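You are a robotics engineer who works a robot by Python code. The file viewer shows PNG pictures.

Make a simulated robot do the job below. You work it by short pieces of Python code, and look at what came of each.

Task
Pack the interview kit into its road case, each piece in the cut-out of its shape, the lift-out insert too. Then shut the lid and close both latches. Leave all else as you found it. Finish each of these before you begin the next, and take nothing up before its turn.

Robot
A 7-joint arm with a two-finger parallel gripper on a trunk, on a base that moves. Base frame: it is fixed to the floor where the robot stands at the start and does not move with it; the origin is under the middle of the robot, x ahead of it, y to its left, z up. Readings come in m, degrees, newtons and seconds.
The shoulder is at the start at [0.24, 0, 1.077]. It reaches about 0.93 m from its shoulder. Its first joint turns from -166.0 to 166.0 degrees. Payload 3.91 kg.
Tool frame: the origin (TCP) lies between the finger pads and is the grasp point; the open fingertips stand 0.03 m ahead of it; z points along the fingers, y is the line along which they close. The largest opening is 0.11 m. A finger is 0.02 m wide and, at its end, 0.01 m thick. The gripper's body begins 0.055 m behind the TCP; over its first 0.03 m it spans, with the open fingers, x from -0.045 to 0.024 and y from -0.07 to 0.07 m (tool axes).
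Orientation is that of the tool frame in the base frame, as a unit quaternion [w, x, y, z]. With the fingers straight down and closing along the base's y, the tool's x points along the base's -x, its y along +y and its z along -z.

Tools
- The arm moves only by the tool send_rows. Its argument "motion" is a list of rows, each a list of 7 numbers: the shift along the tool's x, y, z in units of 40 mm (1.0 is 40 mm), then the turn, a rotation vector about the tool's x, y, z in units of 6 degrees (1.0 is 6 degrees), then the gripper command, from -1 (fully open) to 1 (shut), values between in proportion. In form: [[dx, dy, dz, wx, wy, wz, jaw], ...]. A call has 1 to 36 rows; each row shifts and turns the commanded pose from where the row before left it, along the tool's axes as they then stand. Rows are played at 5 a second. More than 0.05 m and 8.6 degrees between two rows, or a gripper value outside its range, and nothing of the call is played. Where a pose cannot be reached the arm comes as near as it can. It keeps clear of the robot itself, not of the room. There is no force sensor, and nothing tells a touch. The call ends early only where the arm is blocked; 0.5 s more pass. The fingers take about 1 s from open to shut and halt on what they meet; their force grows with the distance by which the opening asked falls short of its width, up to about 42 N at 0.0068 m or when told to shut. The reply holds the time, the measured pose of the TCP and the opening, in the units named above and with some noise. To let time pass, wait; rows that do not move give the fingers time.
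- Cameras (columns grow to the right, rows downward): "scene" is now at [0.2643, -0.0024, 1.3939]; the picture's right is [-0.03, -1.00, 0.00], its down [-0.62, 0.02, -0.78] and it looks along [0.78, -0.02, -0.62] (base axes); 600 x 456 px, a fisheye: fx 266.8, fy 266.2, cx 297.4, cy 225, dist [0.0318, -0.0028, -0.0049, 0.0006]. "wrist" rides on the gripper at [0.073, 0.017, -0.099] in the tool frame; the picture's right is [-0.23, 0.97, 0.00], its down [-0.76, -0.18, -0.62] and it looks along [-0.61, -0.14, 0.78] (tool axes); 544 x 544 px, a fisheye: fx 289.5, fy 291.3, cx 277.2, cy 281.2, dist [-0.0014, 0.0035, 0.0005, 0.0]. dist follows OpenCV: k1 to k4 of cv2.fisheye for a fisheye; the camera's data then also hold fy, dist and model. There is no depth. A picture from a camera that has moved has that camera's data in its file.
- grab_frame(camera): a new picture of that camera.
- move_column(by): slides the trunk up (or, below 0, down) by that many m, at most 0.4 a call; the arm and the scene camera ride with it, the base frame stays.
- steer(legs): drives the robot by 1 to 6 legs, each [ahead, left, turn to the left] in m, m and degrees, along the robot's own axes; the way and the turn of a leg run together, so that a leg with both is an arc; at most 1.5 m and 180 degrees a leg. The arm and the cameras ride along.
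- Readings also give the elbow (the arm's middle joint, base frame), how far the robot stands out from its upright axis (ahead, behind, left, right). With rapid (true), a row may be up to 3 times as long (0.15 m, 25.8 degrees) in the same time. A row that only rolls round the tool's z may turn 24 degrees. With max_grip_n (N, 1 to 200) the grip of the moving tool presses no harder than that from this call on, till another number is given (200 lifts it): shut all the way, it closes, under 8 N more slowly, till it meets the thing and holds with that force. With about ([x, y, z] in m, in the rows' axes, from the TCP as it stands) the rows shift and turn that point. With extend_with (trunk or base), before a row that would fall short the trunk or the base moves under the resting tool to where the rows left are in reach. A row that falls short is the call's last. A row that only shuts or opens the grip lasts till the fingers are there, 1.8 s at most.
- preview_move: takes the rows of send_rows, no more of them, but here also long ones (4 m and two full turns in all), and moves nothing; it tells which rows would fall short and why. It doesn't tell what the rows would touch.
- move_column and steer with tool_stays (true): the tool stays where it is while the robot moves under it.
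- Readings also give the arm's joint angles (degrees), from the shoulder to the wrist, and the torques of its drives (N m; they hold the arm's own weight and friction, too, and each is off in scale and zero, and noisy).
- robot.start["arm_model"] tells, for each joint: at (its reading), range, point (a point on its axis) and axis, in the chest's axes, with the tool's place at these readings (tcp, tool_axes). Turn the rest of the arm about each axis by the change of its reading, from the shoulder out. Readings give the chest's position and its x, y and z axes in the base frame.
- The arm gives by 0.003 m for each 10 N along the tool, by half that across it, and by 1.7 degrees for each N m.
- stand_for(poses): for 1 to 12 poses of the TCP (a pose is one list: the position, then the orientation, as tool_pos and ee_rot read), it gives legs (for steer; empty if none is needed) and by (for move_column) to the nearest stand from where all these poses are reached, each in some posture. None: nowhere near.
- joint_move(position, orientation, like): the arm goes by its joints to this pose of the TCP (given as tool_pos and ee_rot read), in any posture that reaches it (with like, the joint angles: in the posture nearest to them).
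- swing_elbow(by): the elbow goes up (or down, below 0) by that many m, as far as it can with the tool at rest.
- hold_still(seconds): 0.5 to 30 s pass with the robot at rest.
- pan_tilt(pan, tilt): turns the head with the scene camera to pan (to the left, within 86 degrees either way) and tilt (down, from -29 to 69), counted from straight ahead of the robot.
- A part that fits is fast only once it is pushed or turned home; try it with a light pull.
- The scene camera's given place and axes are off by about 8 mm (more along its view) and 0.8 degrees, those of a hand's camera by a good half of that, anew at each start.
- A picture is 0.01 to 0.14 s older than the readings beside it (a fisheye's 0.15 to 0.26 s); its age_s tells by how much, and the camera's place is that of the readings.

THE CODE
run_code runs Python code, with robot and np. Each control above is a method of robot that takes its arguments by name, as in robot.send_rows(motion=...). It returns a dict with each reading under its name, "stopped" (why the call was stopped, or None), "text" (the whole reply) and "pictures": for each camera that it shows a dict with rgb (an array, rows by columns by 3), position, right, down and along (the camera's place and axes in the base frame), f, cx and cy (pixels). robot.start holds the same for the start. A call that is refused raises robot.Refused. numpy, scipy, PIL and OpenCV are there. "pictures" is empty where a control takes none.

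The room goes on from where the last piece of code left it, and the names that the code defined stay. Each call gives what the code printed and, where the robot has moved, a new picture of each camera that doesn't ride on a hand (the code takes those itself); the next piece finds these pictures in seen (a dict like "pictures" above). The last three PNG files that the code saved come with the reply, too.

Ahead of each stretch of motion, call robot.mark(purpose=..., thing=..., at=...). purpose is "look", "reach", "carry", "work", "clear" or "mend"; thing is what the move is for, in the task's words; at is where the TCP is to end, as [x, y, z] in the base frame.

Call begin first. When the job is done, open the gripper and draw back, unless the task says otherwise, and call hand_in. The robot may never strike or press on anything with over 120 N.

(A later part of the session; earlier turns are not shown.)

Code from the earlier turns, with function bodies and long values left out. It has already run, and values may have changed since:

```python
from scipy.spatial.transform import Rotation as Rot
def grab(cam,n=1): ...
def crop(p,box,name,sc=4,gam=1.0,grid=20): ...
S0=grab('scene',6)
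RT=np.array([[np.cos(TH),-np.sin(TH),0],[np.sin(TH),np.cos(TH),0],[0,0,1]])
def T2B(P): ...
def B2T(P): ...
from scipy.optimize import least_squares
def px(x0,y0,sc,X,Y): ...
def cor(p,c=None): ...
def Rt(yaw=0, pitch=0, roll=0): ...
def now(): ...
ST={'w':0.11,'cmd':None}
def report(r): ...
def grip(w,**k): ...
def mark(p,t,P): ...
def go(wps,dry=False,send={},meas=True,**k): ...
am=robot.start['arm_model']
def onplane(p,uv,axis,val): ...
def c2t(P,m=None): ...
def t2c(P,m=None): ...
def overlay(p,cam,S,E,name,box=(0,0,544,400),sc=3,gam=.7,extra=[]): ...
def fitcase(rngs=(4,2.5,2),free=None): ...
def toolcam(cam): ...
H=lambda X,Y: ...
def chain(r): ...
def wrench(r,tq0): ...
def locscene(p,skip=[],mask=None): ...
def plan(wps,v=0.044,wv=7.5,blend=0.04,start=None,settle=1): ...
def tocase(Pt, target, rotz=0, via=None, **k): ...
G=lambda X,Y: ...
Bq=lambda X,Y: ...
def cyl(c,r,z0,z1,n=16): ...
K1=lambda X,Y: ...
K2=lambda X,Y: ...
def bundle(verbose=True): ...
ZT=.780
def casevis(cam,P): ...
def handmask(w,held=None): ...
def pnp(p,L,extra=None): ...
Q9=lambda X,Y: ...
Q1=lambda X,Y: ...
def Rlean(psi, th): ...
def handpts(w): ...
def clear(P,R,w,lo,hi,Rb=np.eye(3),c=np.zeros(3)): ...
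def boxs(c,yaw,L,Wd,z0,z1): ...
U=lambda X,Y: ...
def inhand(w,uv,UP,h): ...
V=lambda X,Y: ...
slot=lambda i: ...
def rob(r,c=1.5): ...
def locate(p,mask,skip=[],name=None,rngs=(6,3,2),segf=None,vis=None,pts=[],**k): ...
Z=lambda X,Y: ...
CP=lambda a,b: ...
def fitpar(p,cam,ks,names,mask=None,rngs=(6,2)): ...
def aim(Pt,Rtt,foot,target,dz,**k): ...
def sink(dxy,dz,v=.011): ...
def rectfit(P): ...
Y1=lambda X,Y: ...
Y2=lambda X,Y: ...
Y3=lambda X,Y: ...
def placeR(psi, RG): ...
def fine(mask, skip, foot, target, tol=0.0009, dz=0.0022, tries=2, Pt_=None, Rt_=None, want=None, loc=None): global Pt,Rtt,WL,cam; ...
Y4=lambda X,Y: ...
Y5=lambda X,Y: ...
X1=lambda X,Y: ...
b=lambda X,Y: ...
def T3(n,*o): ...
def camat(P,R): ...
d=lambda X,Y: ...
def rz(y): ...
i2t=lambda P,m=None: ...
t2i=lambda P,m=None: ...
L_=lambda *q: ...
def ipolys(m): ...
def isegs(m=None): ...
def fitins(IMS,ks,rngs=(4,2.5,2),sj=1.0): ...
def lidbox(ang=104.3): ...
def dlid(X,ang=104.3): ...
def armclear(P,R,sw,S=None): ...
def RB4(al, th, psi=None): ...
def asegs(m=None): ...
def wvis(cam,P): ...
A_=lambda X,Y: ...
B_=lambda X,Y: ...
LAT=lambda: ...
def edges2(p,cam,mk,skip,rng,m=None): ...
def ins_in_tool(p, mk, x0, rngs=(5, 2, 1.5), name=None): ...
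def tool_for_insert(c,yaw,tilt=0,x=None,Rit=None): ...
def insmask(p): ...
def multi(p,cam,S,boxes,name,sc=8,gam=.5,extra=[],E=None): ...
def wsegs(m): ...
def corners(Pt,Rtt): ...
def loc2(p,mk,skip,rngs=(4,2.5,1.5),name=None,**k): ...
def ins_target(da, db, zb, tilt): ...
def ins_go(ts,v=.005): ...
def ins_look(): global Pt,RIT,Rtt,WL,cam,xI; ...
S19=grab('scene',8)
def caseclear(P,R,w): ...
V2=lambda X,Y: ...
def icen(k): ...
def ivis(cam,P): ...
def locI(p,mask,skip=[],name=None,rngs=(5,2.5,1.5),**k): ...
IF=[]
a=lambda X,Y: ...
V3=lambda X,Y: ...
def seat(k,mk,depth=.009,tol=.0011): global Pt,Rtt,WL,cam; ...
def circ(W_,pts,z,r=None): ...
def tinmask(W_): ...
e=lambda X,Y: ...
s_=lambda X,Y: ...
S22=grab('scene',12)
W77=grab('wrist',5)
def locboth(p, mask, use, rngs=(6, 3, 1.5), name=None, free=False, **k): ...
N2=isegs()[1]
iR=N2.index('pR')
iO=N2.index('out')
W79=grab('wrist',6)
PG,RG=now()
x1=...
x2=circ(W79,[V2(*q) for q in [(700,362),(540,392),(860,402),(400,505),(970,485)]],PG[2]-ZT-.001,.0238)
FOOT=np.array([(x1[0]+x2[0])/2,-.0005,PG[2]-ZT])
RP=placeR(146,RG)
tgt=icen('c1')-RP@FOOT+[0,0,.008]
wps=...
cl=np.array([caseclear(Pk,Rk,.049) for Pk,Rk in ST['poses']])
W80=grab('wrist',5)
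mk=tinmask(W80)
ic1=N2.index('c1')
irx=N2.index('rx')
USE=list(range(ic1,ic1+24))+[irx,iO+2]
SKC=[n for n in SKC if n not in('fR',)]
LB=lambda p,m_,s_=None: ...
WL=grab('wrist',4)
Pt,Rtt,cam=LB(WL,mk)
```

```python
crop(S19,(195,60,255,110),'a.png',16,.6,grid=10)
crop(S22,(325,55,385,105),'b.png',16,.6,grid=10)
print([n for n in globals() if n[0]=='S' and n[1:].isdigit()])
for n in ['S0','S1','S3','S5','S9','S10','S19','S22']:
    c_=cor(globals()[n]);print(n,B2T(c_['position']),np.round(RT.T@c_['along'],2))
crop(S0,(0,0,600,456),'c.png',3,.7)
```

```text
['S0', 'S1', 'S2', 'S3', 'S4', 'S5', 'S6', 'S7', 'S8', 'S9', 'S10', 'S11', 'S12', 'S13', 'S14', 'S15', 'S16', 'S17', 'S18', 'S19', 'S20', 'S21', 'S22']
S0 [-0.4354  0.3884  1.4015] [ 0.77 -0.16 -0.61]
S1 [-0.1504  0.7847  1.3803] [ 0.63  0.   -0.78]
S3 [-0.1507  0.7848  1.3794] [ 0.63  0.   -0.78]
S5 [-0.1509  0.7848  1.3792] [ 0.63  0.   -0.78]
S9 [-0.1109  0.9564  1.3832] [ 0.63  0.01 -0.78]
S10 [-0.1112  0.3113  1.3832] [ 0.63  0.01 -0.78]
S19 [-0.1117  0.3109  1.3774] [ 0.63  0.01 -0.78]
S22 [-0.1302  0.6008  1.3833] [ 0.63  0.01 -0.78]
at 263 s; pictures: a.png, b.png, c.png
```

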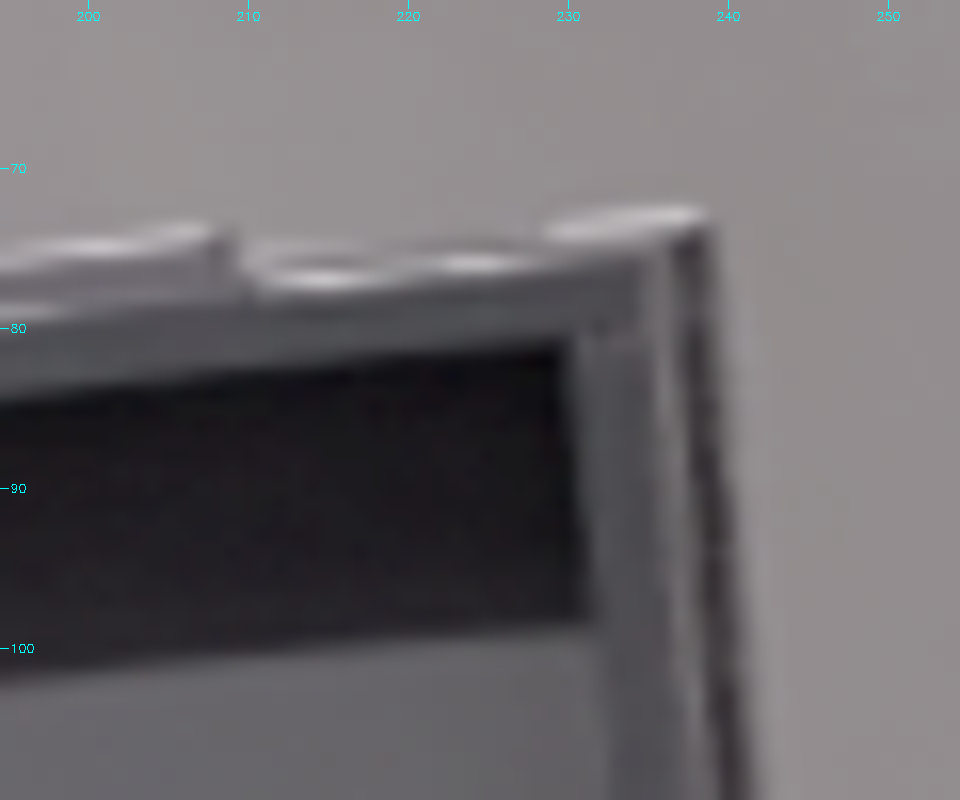

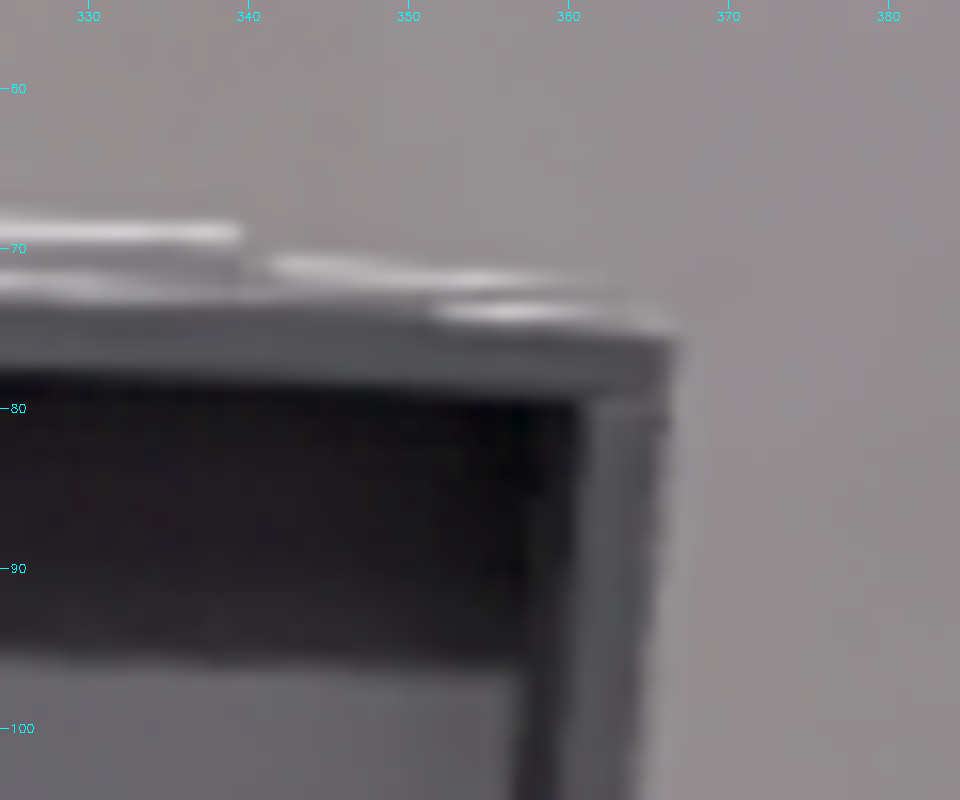

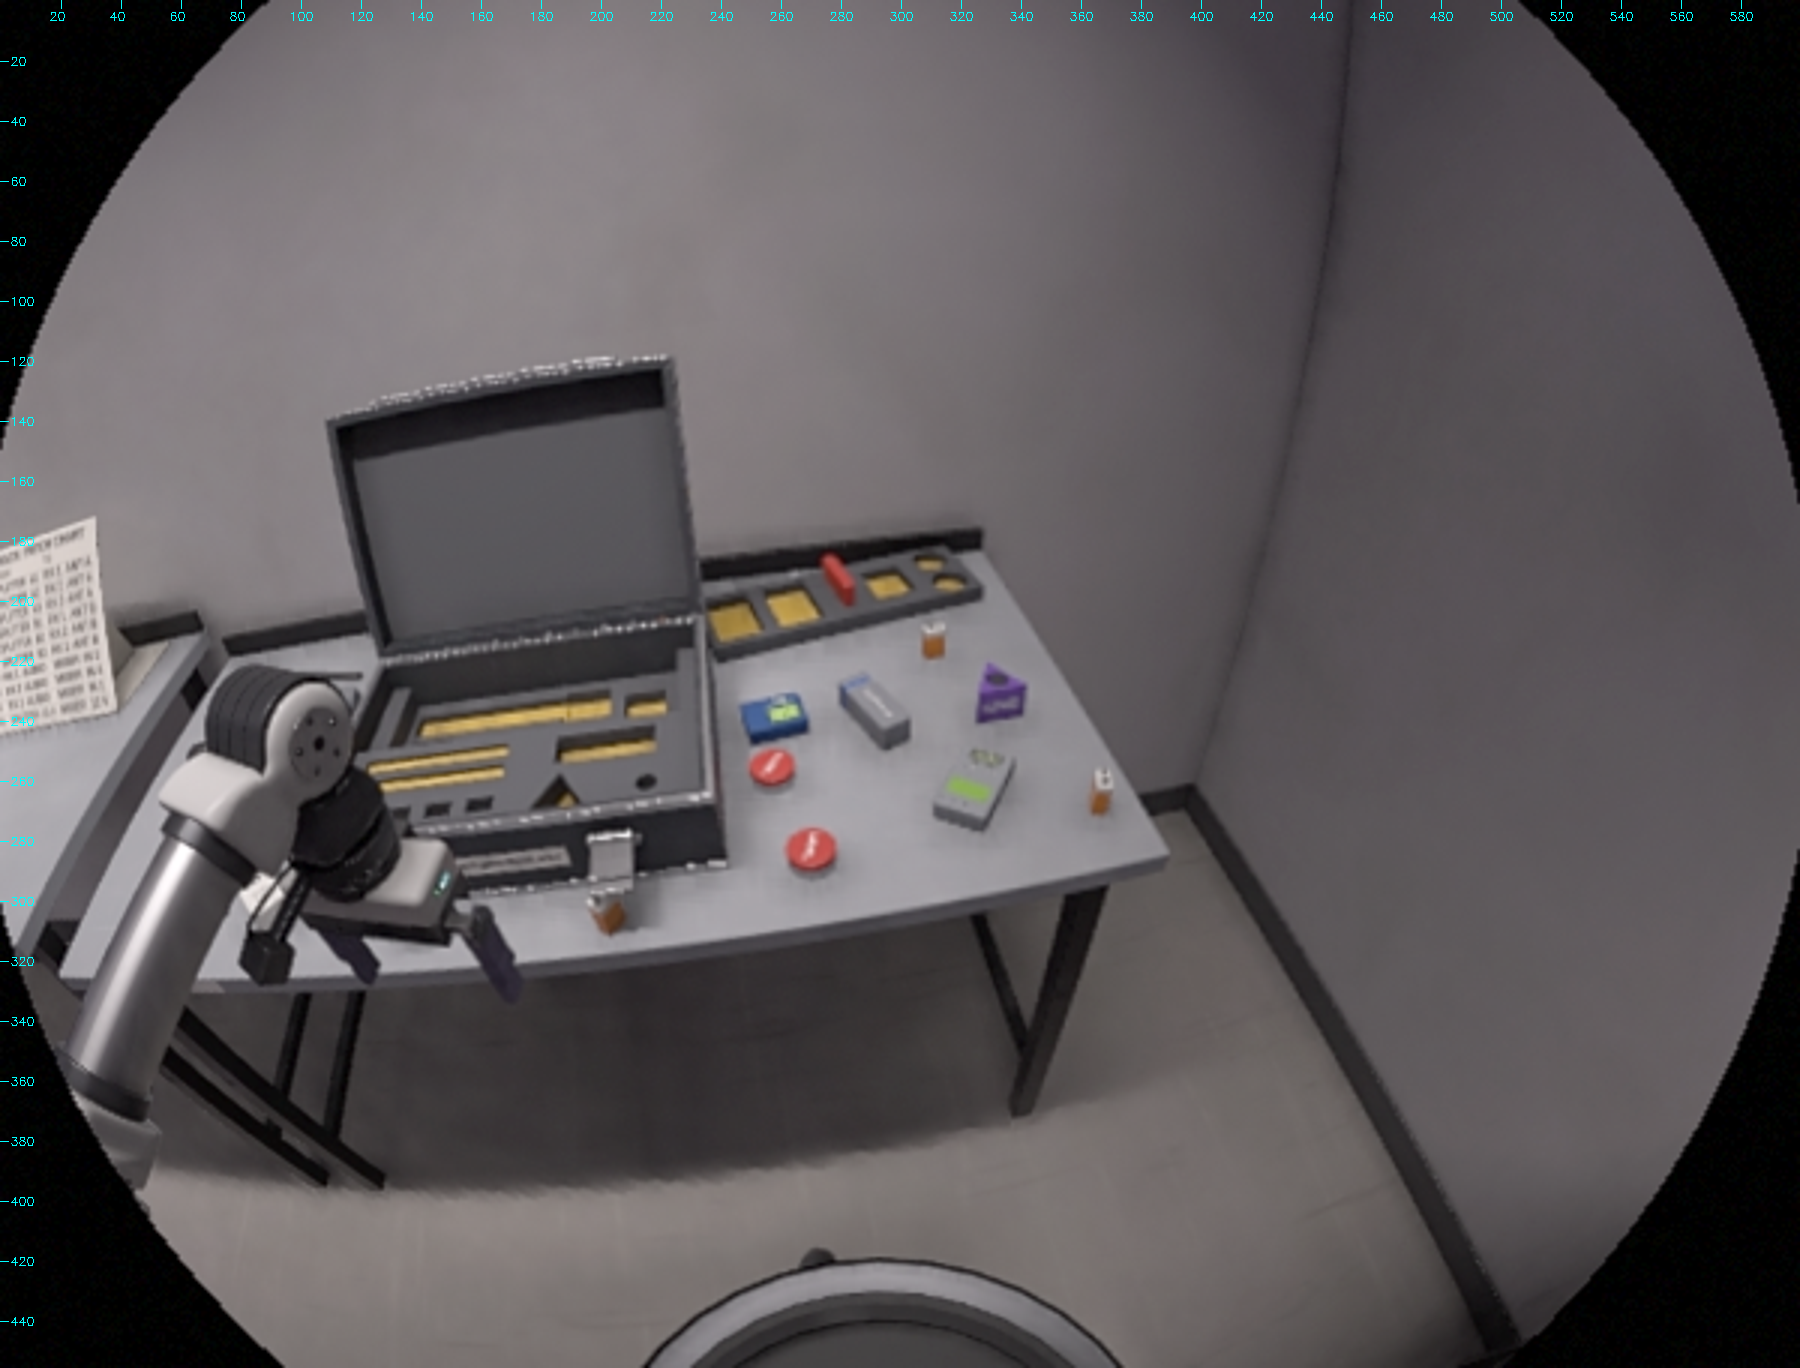

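```python
a=lambda X,Y:px(195,60,16,X,Y);b=lambda X,Y:px(325,55,16,X,Y);b7=lambda X,Y:px(170,55,7,X,Y)
X1=T3('inner TR',(S19,a(562,345)),(S22,b(583,398)),(S0,H(664,371)))
X2=T3('outer rim TR',(S19,a(650,255)),(S22,b(678,338)))
X3=T3('bar R',(S19,a(215,228)),(S22,b(243,230)))
X4=T3('panel TR',(S19,a(595,625)),(S22,b(525,675)),(S0,H(664,405)))
print('outer face TR',onplane(S19,a(712,215),1,.4475))
for n,uv,v_ in [('inner TR',b(583,398),.4597),('inner TL',b7(130,217),.8596),('outer TR',b(678,338),.4475),('outer TL',b7(90,192),.872),('panel TR',b(525,675),.4597),('panel TL',b7(180,328),.8596),('panel BR',b7(1262,877),.4597),('panel BL',b7(272,890),.8596),('rim BL',b7(226,950),.872),('rim BR',b7(1303,943),.4475)]:print(n,onplane(S22,uv,1,v_))
c77=locboth(W77,mk*0+handmask(.058,(-.0525,.0475,-.03,.0285,.0176,.0406)),[iR+1,iR+2])[2]
for n,q in [('panel BL',(408,183)),('rim inner BL',(442,362)),('panel edge',(203,96)),('rim inner edge',(0,328))]:print(n,onplane(c77,H(*q),1,.8596+.0007))
for n,q in [('rim outer BL',(420,395)),('rim outer edge',(0,400))]:print(n,onplane(c77,H(*q),1,.872))
```

```text
inner TR [0.4631 0.4599 1.1684] [[0.6, 0.4], [-0.0, 0.5], [-0.4, -0.6]]
outer rim TR [0.464  0.4473 1.1806] [[0.0, 0.4], [0.0, -0.4]]
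bar R [0.4693 0.5096 1.1904] [[0.0, 0.1], [0.0, -0.1]]
panel TR [0.4637 0.4633 1.1252] [[-0.2, 0.0], [-0.0, -0.3], [0.2, 0.2]]
outer face TR [0.5075 0.4475 1.1723]
inner TR [0.4645 0.4597 1.1691]
inner TL [0.4619 0.8596 1.1694]
outer TR [0.4629 0.4475 1.18  ]
outer TL [0.4624 0.872  1.1805]
panel TR [0.479  0.4597 1.1178]
panel TL [0.4818 0.8596 1.1166]
panel BR [0.4241 0.4597 0.8928]
panel BL [0.4219 0.8596 0.894 ]
rim BL [0.3893 0.872  0.8918]
rim BR [0.3901 0.4475 0.8889]
n 53 37 mad 0.08 0.14 [-2.2 -0.4  0.2  0.  -1.  -0.1  0.  -0.  -0. ]
panel BL [0.4186 0.8603 0.8987]
rim inner BL [0.3895 0.8603 0.907 ]
panel edge [0.4293 0.8603 0.9431]
rim inner edge [0.4073 0.8603 0.9787]
rim outer BL [0.3862 0.872  0.894 ]
rim outer edge [0.405  0.872  0.9715]
at 263 s; pictures: none, as the robot has not moved
```

```python
HG=np.array([.385,0,.886])
def lidf(a):
    a=np.radians(a);return np.array([-np.cos(a),0,np.sin(a)]),np.array([np.sin(a),0,np.cos(a)])
def lidw(a,r,n,v=.66):
    e1,e3=lidf(a);return HG+r*e1+n*e3+[0,v,0]
SEC=np.array([[.316,.002],[.316,.011],[.304,.011],[.304,.045],[.304,0],[.292,0]]+[[r,.045] for r in np.linspace(.22,.304,30)])
def cage(a,th,w,dL,side='in',gap=0.,v=.66):
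    # hand pitched th; the lip corner lies dL behind the fingertips; the named finger is 'gap' from the lid
    R=Rt(90.25,th);z=R[:,2];y=-R[:,1]
    X=np.array([lidw(a,r,n,v) for r,n in SEC]);zt=X[0]@z+dL;act=X@z<zt+1e-6;Y=X[act]@y
    if side=='in':yc=Y.min()-gap+w/2
    elif side=='out':yc=Y.max()+gap-w/2
    else:yc=(Y.min()+Y.max())/2
    x=R[:,0];P=z*(zt-.03)+y*yc+x*(X[0]@x)
    return P,R,Y.max()-Y.min(),zt-X[3]@z
def fkq(q,chest,C):
    d=np.radians(np.array(q)-am['at']);R=np.eye(3);t=np.zeros(3);pts=[]
    for a_,p_,dd in zip(am['axis'],am['point'],d):
        p_=np.array(p_);pts.append(chest+C@(R@p_+t));Rj=Rot.from_rotvec(np.array(a_)/np.linalg.norm(a_)*dd).as_matrix();t=t+R@(p_-Rj@p_);R=R@Rj
    return chest+C@(R@am['tcp']+t),C@R@np.array(am['tool_axes']).T,pts
def ikq(q0,P,R,chest,C):
    q0=np.array(q0,float);rg=np.array(am['range'])
    def f(q):
        p,r,_=fkq(q,chest,C);return np.r_[(p-P)*1e3,Rot.from_matrix(r@R.T).as_rotvec()*200,(q-q0)*.02]
    s=least_squares(f,np.clip(q0,rg[:,0]+.1,rg[:,1]-.1),bounds=(rg[:,0],rg[:,1]));return s.x,np.abs(s.fun[:6]).max()
r=ST['r'];CH=B2T(r['chest position']);CC=RT.T@np.array(r['chest axes']).T;q=r['joint angles'];print(fkq(q,CH,CC)[0],now()[0])
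seq=[(np.array([.28,.56,1.0]),Rt(125,5),0),(np.array([.34,.64,1.15]),Rt(100,15),0),(np.array([.38,.66,1.235]),Rt(90,20),0),(np.array([.465,.66,1.235]),Rt(90,15),0)]
for a_,th,w_,dL,sd,back in [(105,15,.056,.052,'mid',0),(90,20,.056,.046,'mid',0),(75,26,.056,.042,'mid',0),(60,32,.056,.04,'in',0),(60,32,.056,.04,'in',.3),(45,37,.056,.032,'in',.3),(30,42,.07,.024,'in',.3),(15,47,.07,.016,'in',.3),(0,50,.07,.008,'in',.3)]:
    P,R,need,dB=cage(a_,th,w_,dL,sd);seq.append((P,R,back));print(a_,th,P,'need %.3f past B %.3f'%(need,dB))
seq+=[(np.array([-.02,.55,.85]),Rt(90,48),.3),(np.array([.04,.55,.925]),Rt(90,48),.3),(np.array([-.02,.77,.85]),Rt(90,48),.3),(np.array([.04,.77,.925]),Rt(90,48),.3)]
for P,R,back in seq:
    q,e_=ikq(q,P,R,CH-[back,0,0],CC);print(P,np.round(q),'res %.1f'%e_,'elbow',fkq(q,CH-[back,0,0],CC)[2][3])
```

```text
[0.2725 0.5022 0.9051] [0.2729 0.5009 0.9052]
105 15 [0.4829 0.66   1.1717] need 0.045 past B 0.020
90 20 [0.4048 0.6601 1.1914] need 0.046 past B 0.020
75 26 [0.3254 0.6601 1.1883] need 0.046 past B 0.022
60 32 [0.2554 0.6601 1.1655] need 0.045 past B 0.027
60 32 [0.2554 0.6601 1.1655] need 0.045 past B 0.027
45 37 [0.1863 0.6601 1.1259] need 0.048 past B 0.026
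30 42 [0.1343 0.6602 1.0736] need 0.053 past B 0.026
15 47 [0.0939 0.6602 1.0049] need 0.057 past B 0.026
0 50 [0.0746 0.6602 0.929 ] need 0.061 past B 0.026
[0.28 0.56 1.  ] [-56. 105.  79. 119.  76.  90. -10.] res 0.0 elbow [0.0799 0.8712 1.1774]
[0.34 0.64 1.15] [-60. 110.  65. 101.  75.  99.  32.] res 0.0 elbow [0.0492 0.8782 1.2155]
[0.38  0.66  1.235] [-56. 116.  62.  86.  77. 102.  52.] res 0.0 elbow [0.06   0.8502 1.2482]
[0.465 0.66  1.235] [-39. 117.  71.  59.  82. 106.  64.] res 0.0 elbow [0.1228 0.7775 1.2503]
[0.4829 0.66   1.1717] [-41. 111.  73.  64.  84. 100.  62.] res 0.0 elbow [0.1302 0.7944 1.2182]
[0.4048 0.6601 1.1914] [-54. 111.  65.  87.  82. 100.  51.] res 0.0 elbow [0.0763 0.8536 1.2211]
[0.3254 0.6601 1.1883] [-66. 108.  56. 107.  81.  98.  42.] res 0.0 elbow [0.0215 0.8999 1.2067]
[0.2554 0.6601 1.1655] [-75. 103.  49. 125.  82.  96.  35.] res 0.0 elbow [-0.028   0.9328  1.1784]
[0.2554 0.6601 1.1655] [-38. 106.  70.  64.  99.  86.  63.] res 0.0 elbow [-0.1539  0.7913  1.187 ]
[0.1863 0.6601 1.1259] [-53. 100.  68.  92. 103.  83.  50.] res 0.0 elbow [-0.2028  0.864   1.1531]
[0.1343 0.6602 1.0736] [-62.  94.  70. 110. 111.  80.  41.] res 0.0 elbow [-0.244   0.9048  1.1127]
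[0.0939 0.6602 1.0049] [-69.  86.  77. 124. 124.  76.  34.] res 0.0 elbow [-0.2828  0.9289  1.06  ]
[0.0746 0.6602 0.929 ] [-74.  78.  87. 130. 139.  71.  30.] res 0.0 elbow [-0.3116  0.9345  1.0058]
[-0.02  0.55  0.85] [-66.  69. 103. 144. 159.  88.  14.] res 0.0 elbow [-0.2733  0.8944  0.942 ]
[0.04  0.55  0.925] [-58.  75.  87. 136. 144.  89.  19.] res 0.0 elbow [-0.2309  0.8829  0.9853]
[-0.02  0.77  0.85] [-102.   79.  103.  137.  141.   53.   42.] res 0.0 elbow [-0.4815  0.9572  1.0006]
[0.04  0.77  0.925] [-91.  86.  91. 130. 127.  56.  42.] res 0.0 elbow [-0.4165  0.9654  1.052 ]
at 263 s; pictures: none, as the robot has not moved
```

```python
P,R=now()
PK,RK,_,_=cage(105,15,.076,.052,'mid');PRE=PK-.068*RK[:,2]
wps=[(P+[0,0,.035],R,.056),(np.array([.28,.55,1.0]),Rt(128,5),.076),(np.array([.335,.64,1.15]),Rt(100,15),.076),(np.array([.375,.66,1.243]),Rt(90.25,20),.076),(PRE,RK,.076)]
go(wps,dry=True,blend=.05)
def dlid2(X,a=105):
    e1,e3=lidf(a);Y=np.c_[(X-HG)@e1,X[:,1],(X-HG)@e3];return np.linalg.norm(np.maximum(np.maximum([0,.447,0]-Y,Y-[.316,.873,.046]),0),axis=1).min()
cl=np.array([dlid2(handpts(.076)@Rk.T+Pk) for Pk,Rk in ST['poses']]);print(np.round(cl,3));assert cl.min()>.012
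mark('clear','lapel tin',P+[0,0,.04])
grip(.056);IF.append('c1')
mark('reach','lid',PK)
go(wps,blend=.05)
W81=grab('wrist',6);S23=grab('scene',8)
crop(W81,(0,0,544,400),'a.png',3,.6);crop(S23,(165,170,385,340),'b.png',7,.7)
```

```text
15 every row is in reach
[0.063 0.077 0.079 0.077 0.072 0.067 0.063 0.058 0.053 0.044 0.035 0.033 0.036 0.031]
t 264.4 stop None T [0.2729 0.5005 0.9053] w 0.0564 err mm [-1.5  0.1  0.1] deg [-0.06 -0.01 -0.  ]
  q [-45.5, 102.0, 92.0, 118.1, 80.1, 82.8, -38.2] tq [1.47, 17.53, -11.19, -1.11, 0.18, -0.1, -0.17] elb [0.1287 0.8288 1.1505] chest z 1.0771
t 267.8 stop None T [0.4691 0.6581 1.2379] w 0.0762 err mm [ 3.9 -1.9  0.5] deg [ 0.43  0.55 -0.07]
  q [-37.9, 118.0, 72.5, 56.3, 81.2, 105.8, 65.6] tq [1.33, 22.51, -9.18, -0.47, 0.29, -0.59, -0.2] elb [0.1235 0.7684 1.2577] chest z 1.0771
at 268 s; pictures: scene, a.png, b.png
```

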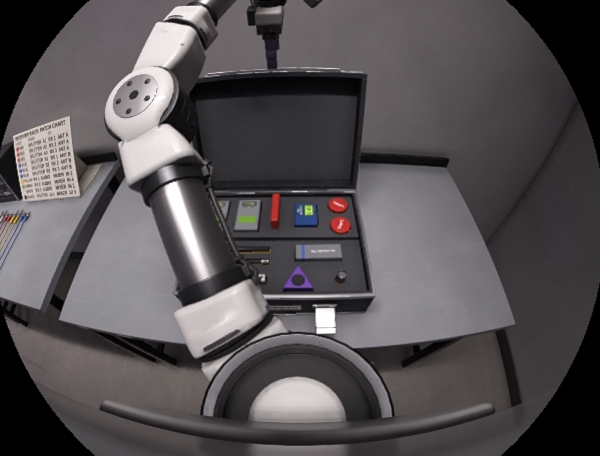

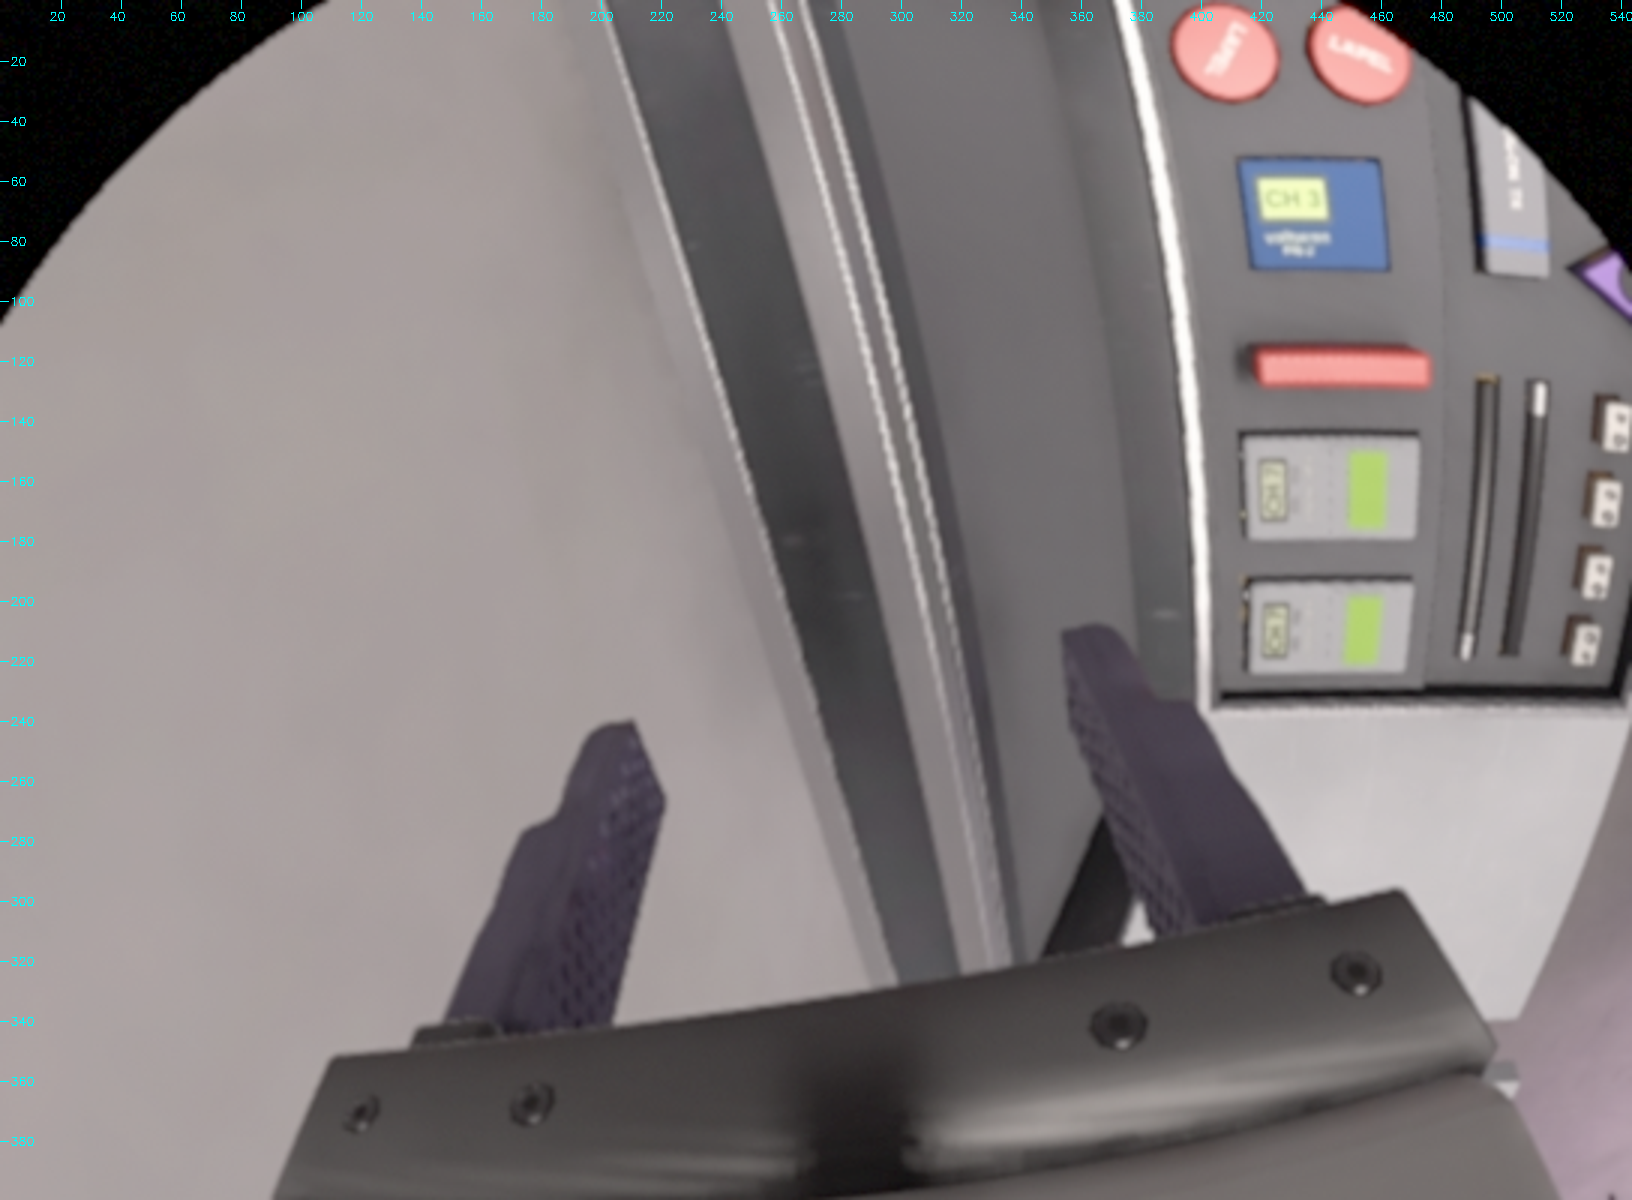

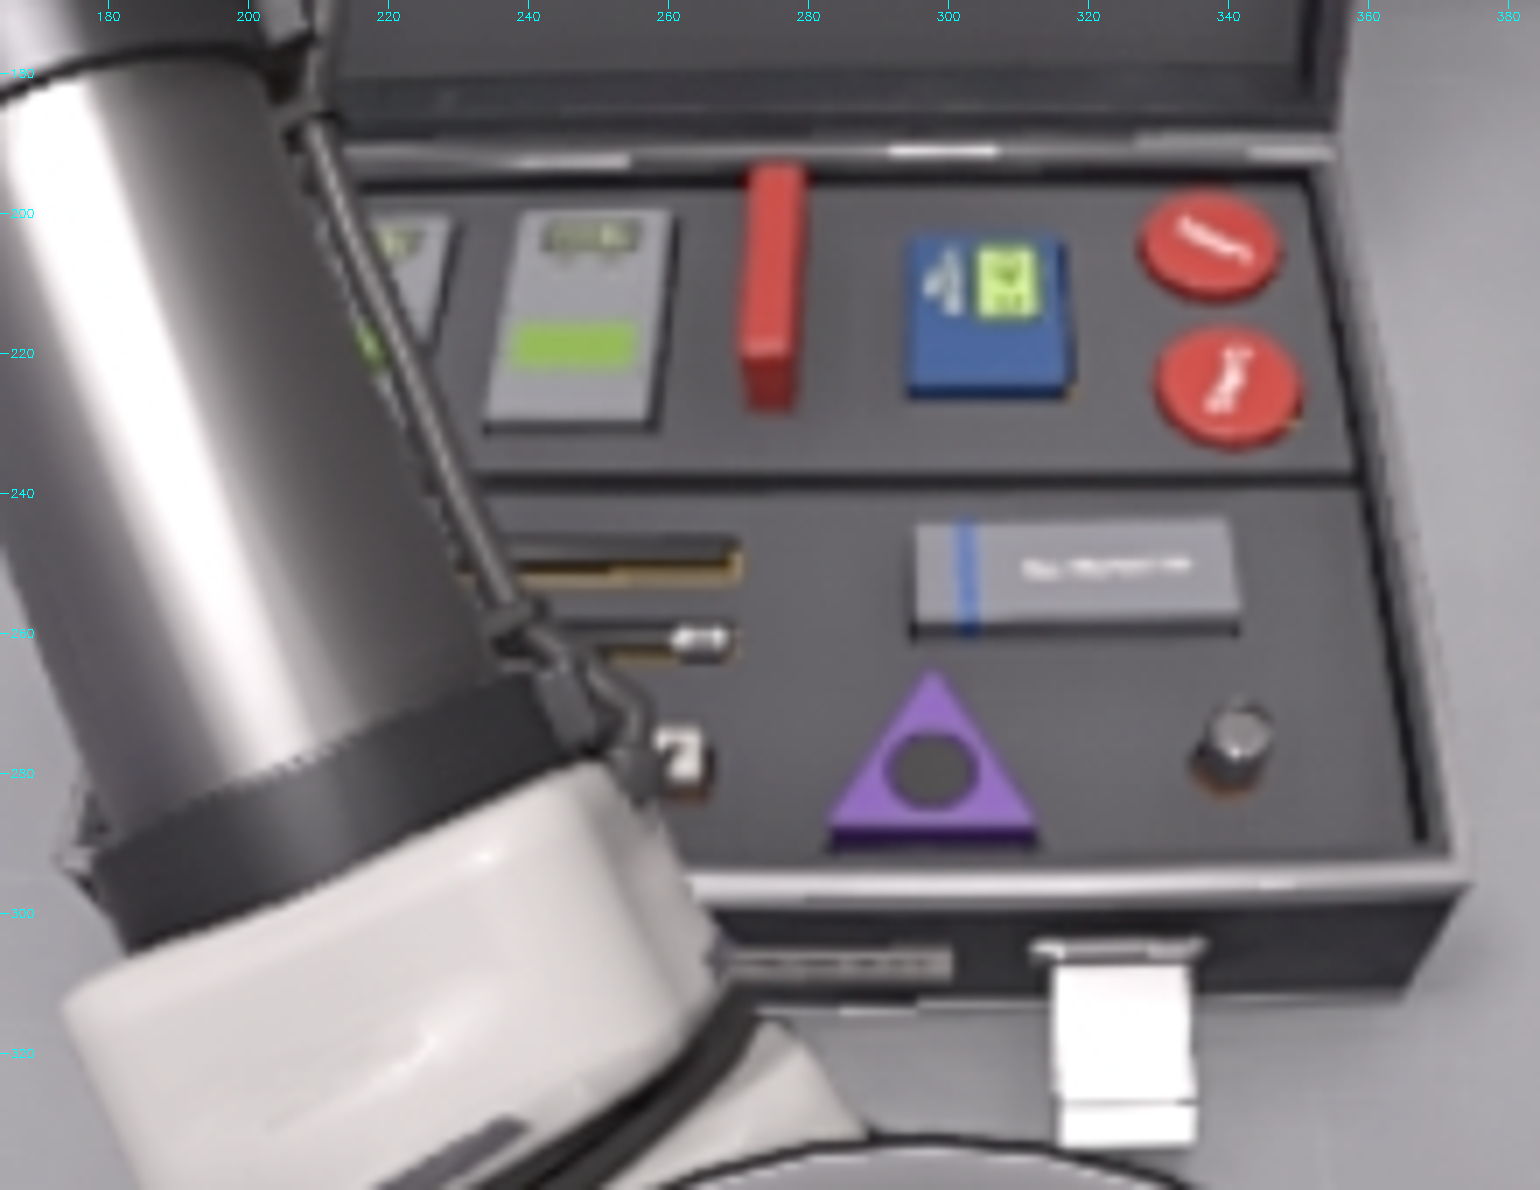

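```python
def lidsegs(a):
    return T2B(c2t(np.array([[lidw(a,r,n,.50),lidw(a,r,n,.82)] for r,n in [(.316,.002),(.316,.011),(.304,.045),(.304,0),(.292,0)]])))
overlay(W81,cor(W81),lidsegs(105),None,'a.png',box=(170,0,390,340),sc=4,gam=.6)
```

```text
at 268 s; pictures: a.png
```

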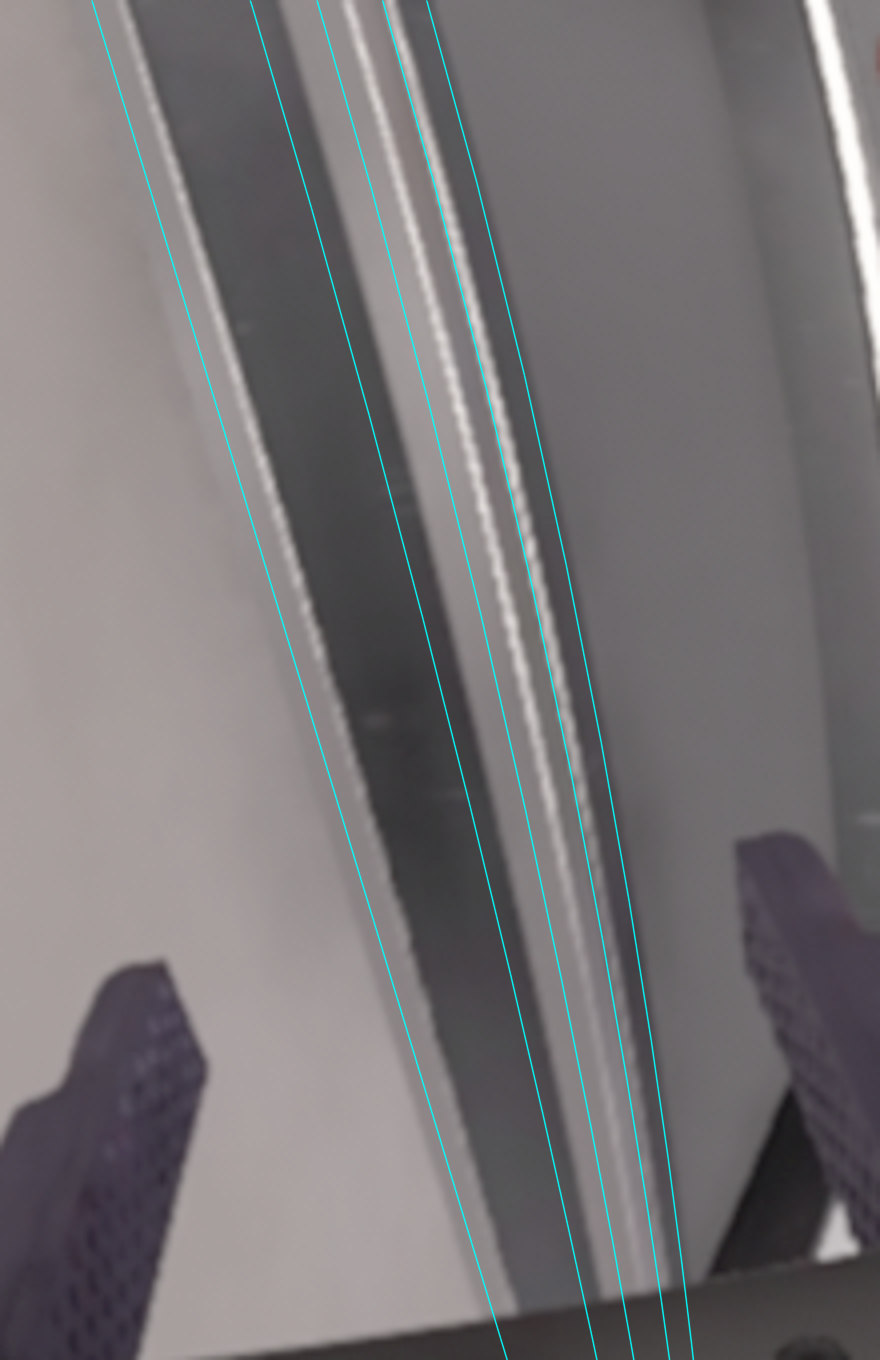

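```python
SEC=np.array([[.315,-.001],[.315,.008],[.304,.008],[.304,.047],[.304,0],[.292,0]]+[[r,.047] for r in np.linspace(.22,.304,30)])
AA=[105,90,75,60,45,30,15,0];THs=[15,20,26,32,37,42,47,50];DLs=[.052,.046,.042,.04,.032,.024,.016,.008]
def cg(a,w,side,gap=0.,dL=None):
    P,R,need,dB=cage(a,np.interp(-a,-np.array(AA),THs),w,np.interp(-a,-np.array(AA),DLs) if dL is None else dL,side,gap);return P,R,w
go([cg(105,.076,'mid')],v=.025)
mark('work','lid',cg(0,.07,'in')[0])
go([cg(a_,.058,'mid') for a_ in np.linspace(105,86,6)[1:]],v=.014,blend=.01)
W82=grab('wrist',4);S24=grab('scene',4)
overlay(W82,cor(W82),lidsegs(86),None,'a.png',box=(100,0,544,380),sc=3,gam=.6)
```

```text
t 268.8 stop None T [0.481  0.6608 1.1722] w 0.0762 err mm [-2.5  0.8 -0.4] deg [-0.06 -0.08 -0.25]
  q [-41.3, 112.1, 74.1, 65.0, 82.8, 99.7, 62.0] tq [1.77, 23.42, -10.01, -1.6, 0.36, -0.56, -0.11] elb [0.127  0.7975 1.219 ] chest z 1.0771
t 271.1 stop None T [0.383  0.6601 1.1931] w 0.0586 err mm [-1.4  0.   0.1] deg [-0.02 -0.16  0.  ]
  q [-58.2, 111.3, 63.0, 92.8, 80.6, 97.9, 48.6] tq [1.21, 17.87, -10.6, -2.51, 0.31, -0.2, -0.12] elb [0.0601 0.8681 1.2219] chest z 1.0776
at 271 s; pictures: scene, a.png
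```

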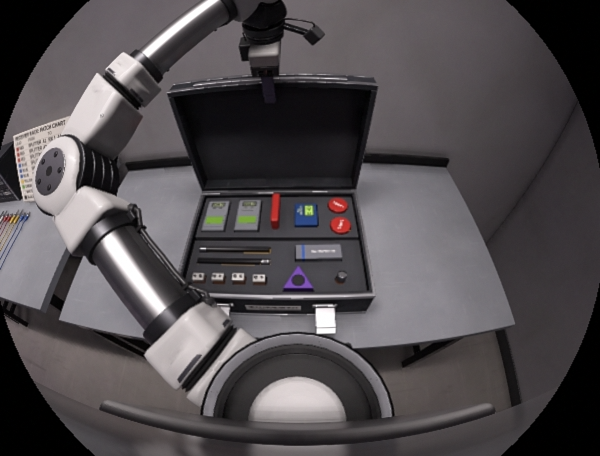

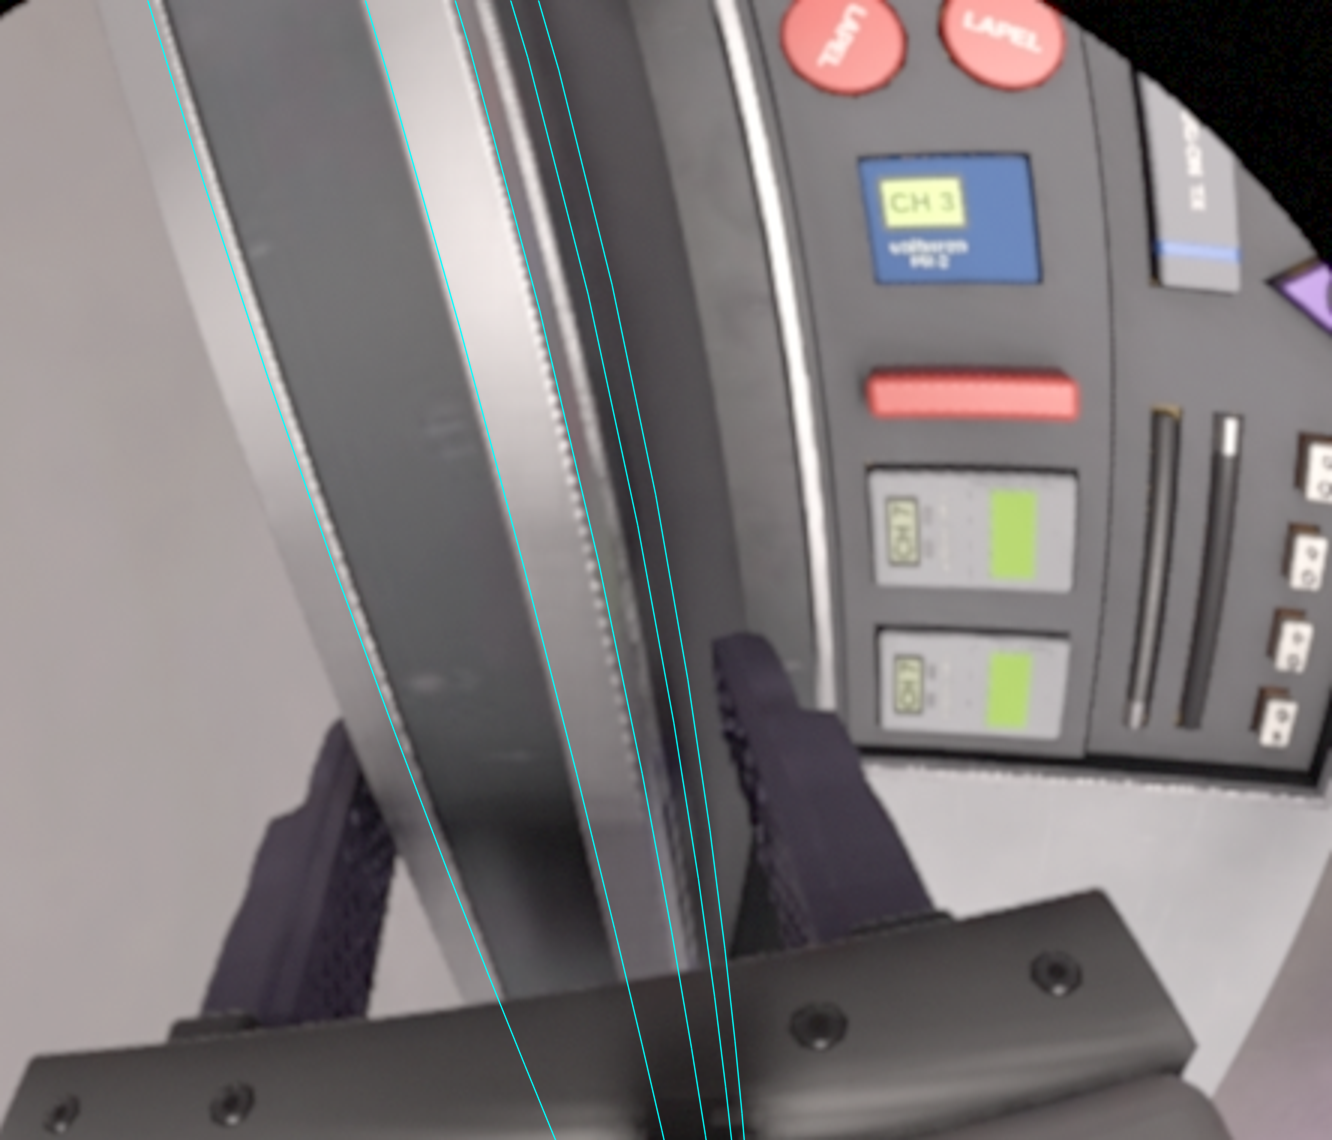

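```python
SEC=np.array([[.314,-.002],[.314,.007],[.304,.007],[.304,.049],[.304,0],[.292,0]]+[[r,.049] for r in np.linspace(.22,.304,30)])
go([cg(a_,.058,'mid') for a_ in np.linspace(86,60,7)[1:]],v=.016,blend=.01)
W83=grab('wrist',4);S25=grab('scene',4)
overlay(W83,cor(W83),lidsegs(60),None,'a.png',box=(100,0,544,380),sc=3,gam=.6)
```

```text
t 273.7 stop None T [0.2529 0.6587 1.1611] w 0.0586 err mm [-0.2 -1.4 -0.7] deg [-0.19 -0.05  0.08]
  q [-77.4, 104.3, 50.8, 125.8, 80.9, 93.1, 34.8] tq [1.29, 14.59, -10.16, -4.07, 0.7, -0.78, -0.21] elb [-0.0408  0.9354  1.1875] chest z 1.0776
at 274 s; pictures: scene, a.png
```

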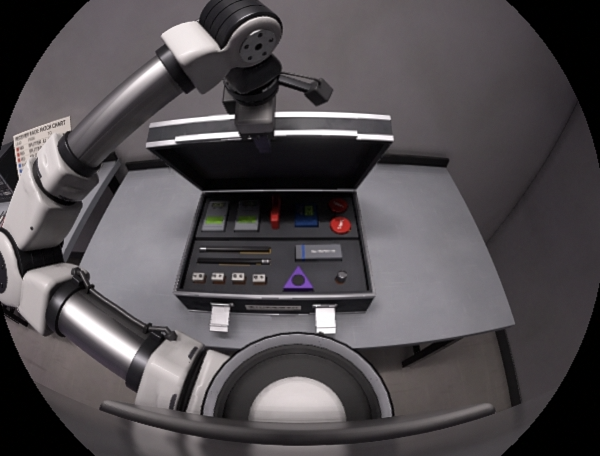

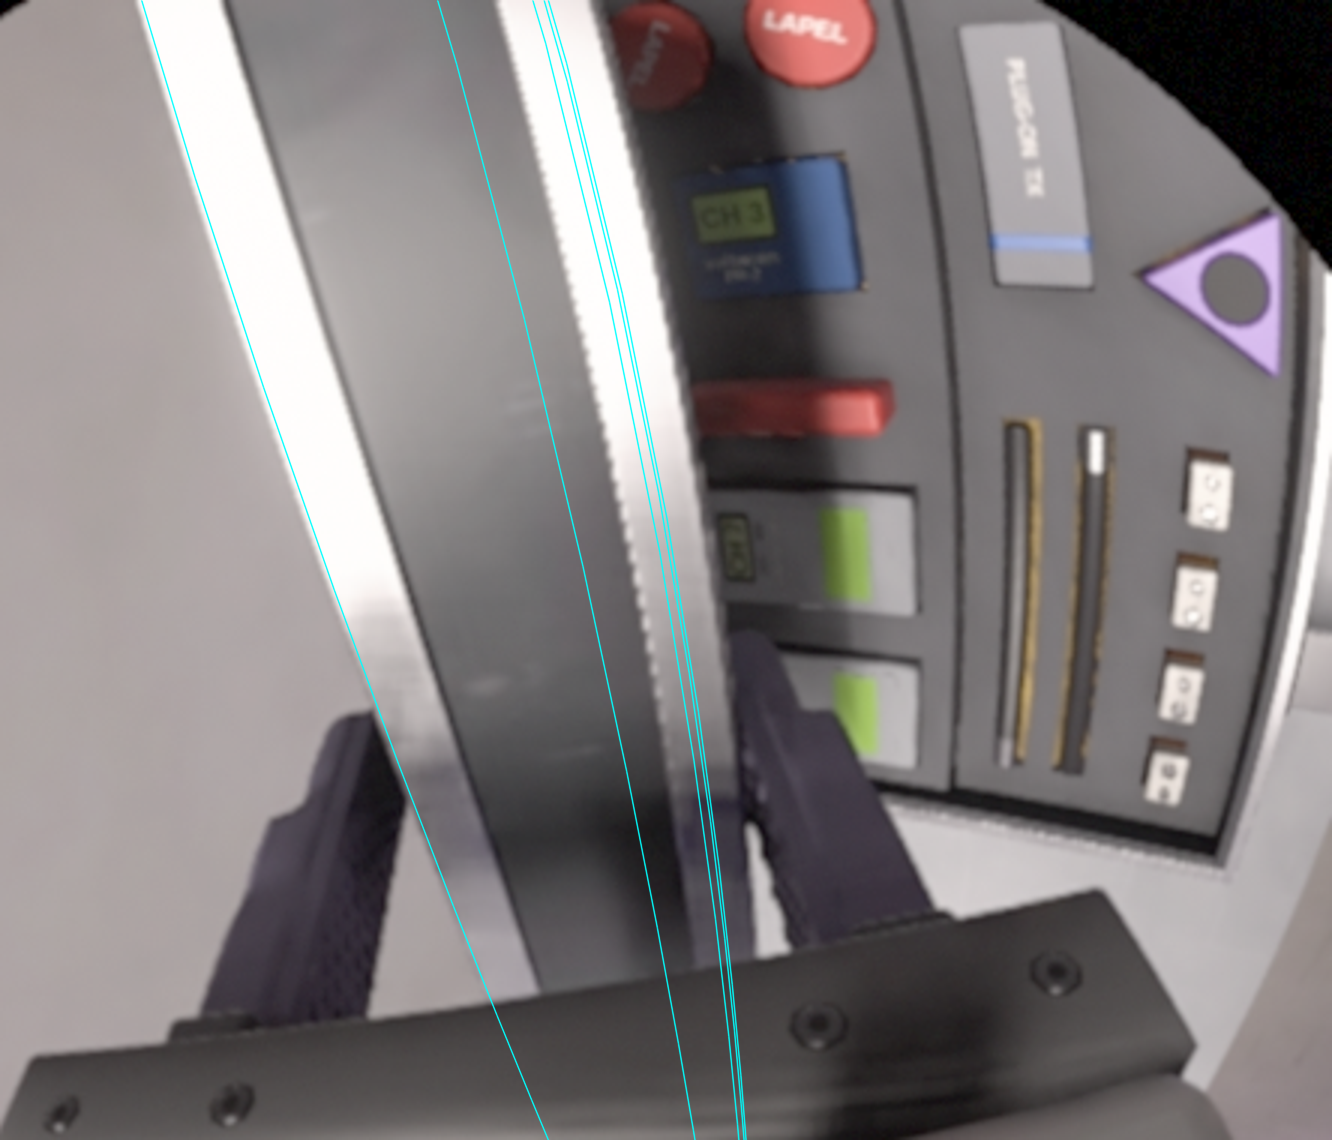

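```python
P0_=now()[0]
r=robot.steer(legs=[[-.33,0,0]],tool_stays=True);ST['cmd']=None;report(r);print(r['text']);print(now()[0]-P0_)
W84=grab('wrist',5);S26=grab('scene',8)
overlay(W84,cor(W84),lidsegs(60),None,'a.png',box=(100,0,544,380),sc=3,gam=.6)
crop(S26,(180,60,400,290),'b.png',6,.7)
```

```text
t 280.7 stop None T [0.2541 0.6631 1.1619] w 0.0586 err mm None deg None
  q [-33.9, 108.3, 76.2, 54.4, 95.1, 82.1, 66.8] tq [1.79, 26.96, -9.92, -0.19, 0.46, -1.27, -0.13] elb [-0.1731  0.7697  1.198 ] chest z 1.0762
time: 280.7
tool_pos: [0.8892, 0.3955, 1.1619]
ee_rot: [-0.213, 0.745, -0.608, 0.175]
width: 0.0586
joint angles: [-33.9, 108.3, 76.2, 54.4, 95.1, 82.1, 66.8]
joint torques: [1.79, 26.96, -9.92, -0.19, 0.46, -1.27, -0.13]
elbow: [0.4492, 0.4175, 1.198]
trunk travel left (down, up): [-0.592, 0.09]
robot x, y, heading: [-0.0467, 0.1543, 11.1]
stands out: [1.017, 0.34, 0.34, 0.34]
chest position: [0.0878, 0.1818, 1.0762]
chest axes: [[0.9816, 0.1909, -0.0001], [-0.1909, 0.9816, 0.0], [0.0001, 0.0, 1.0]]
head pan, tilt: [0.1, 52.0]
[0.0012 0.0044 0.0008]
at 281 s; pictures: scene, a.png, b.png
```

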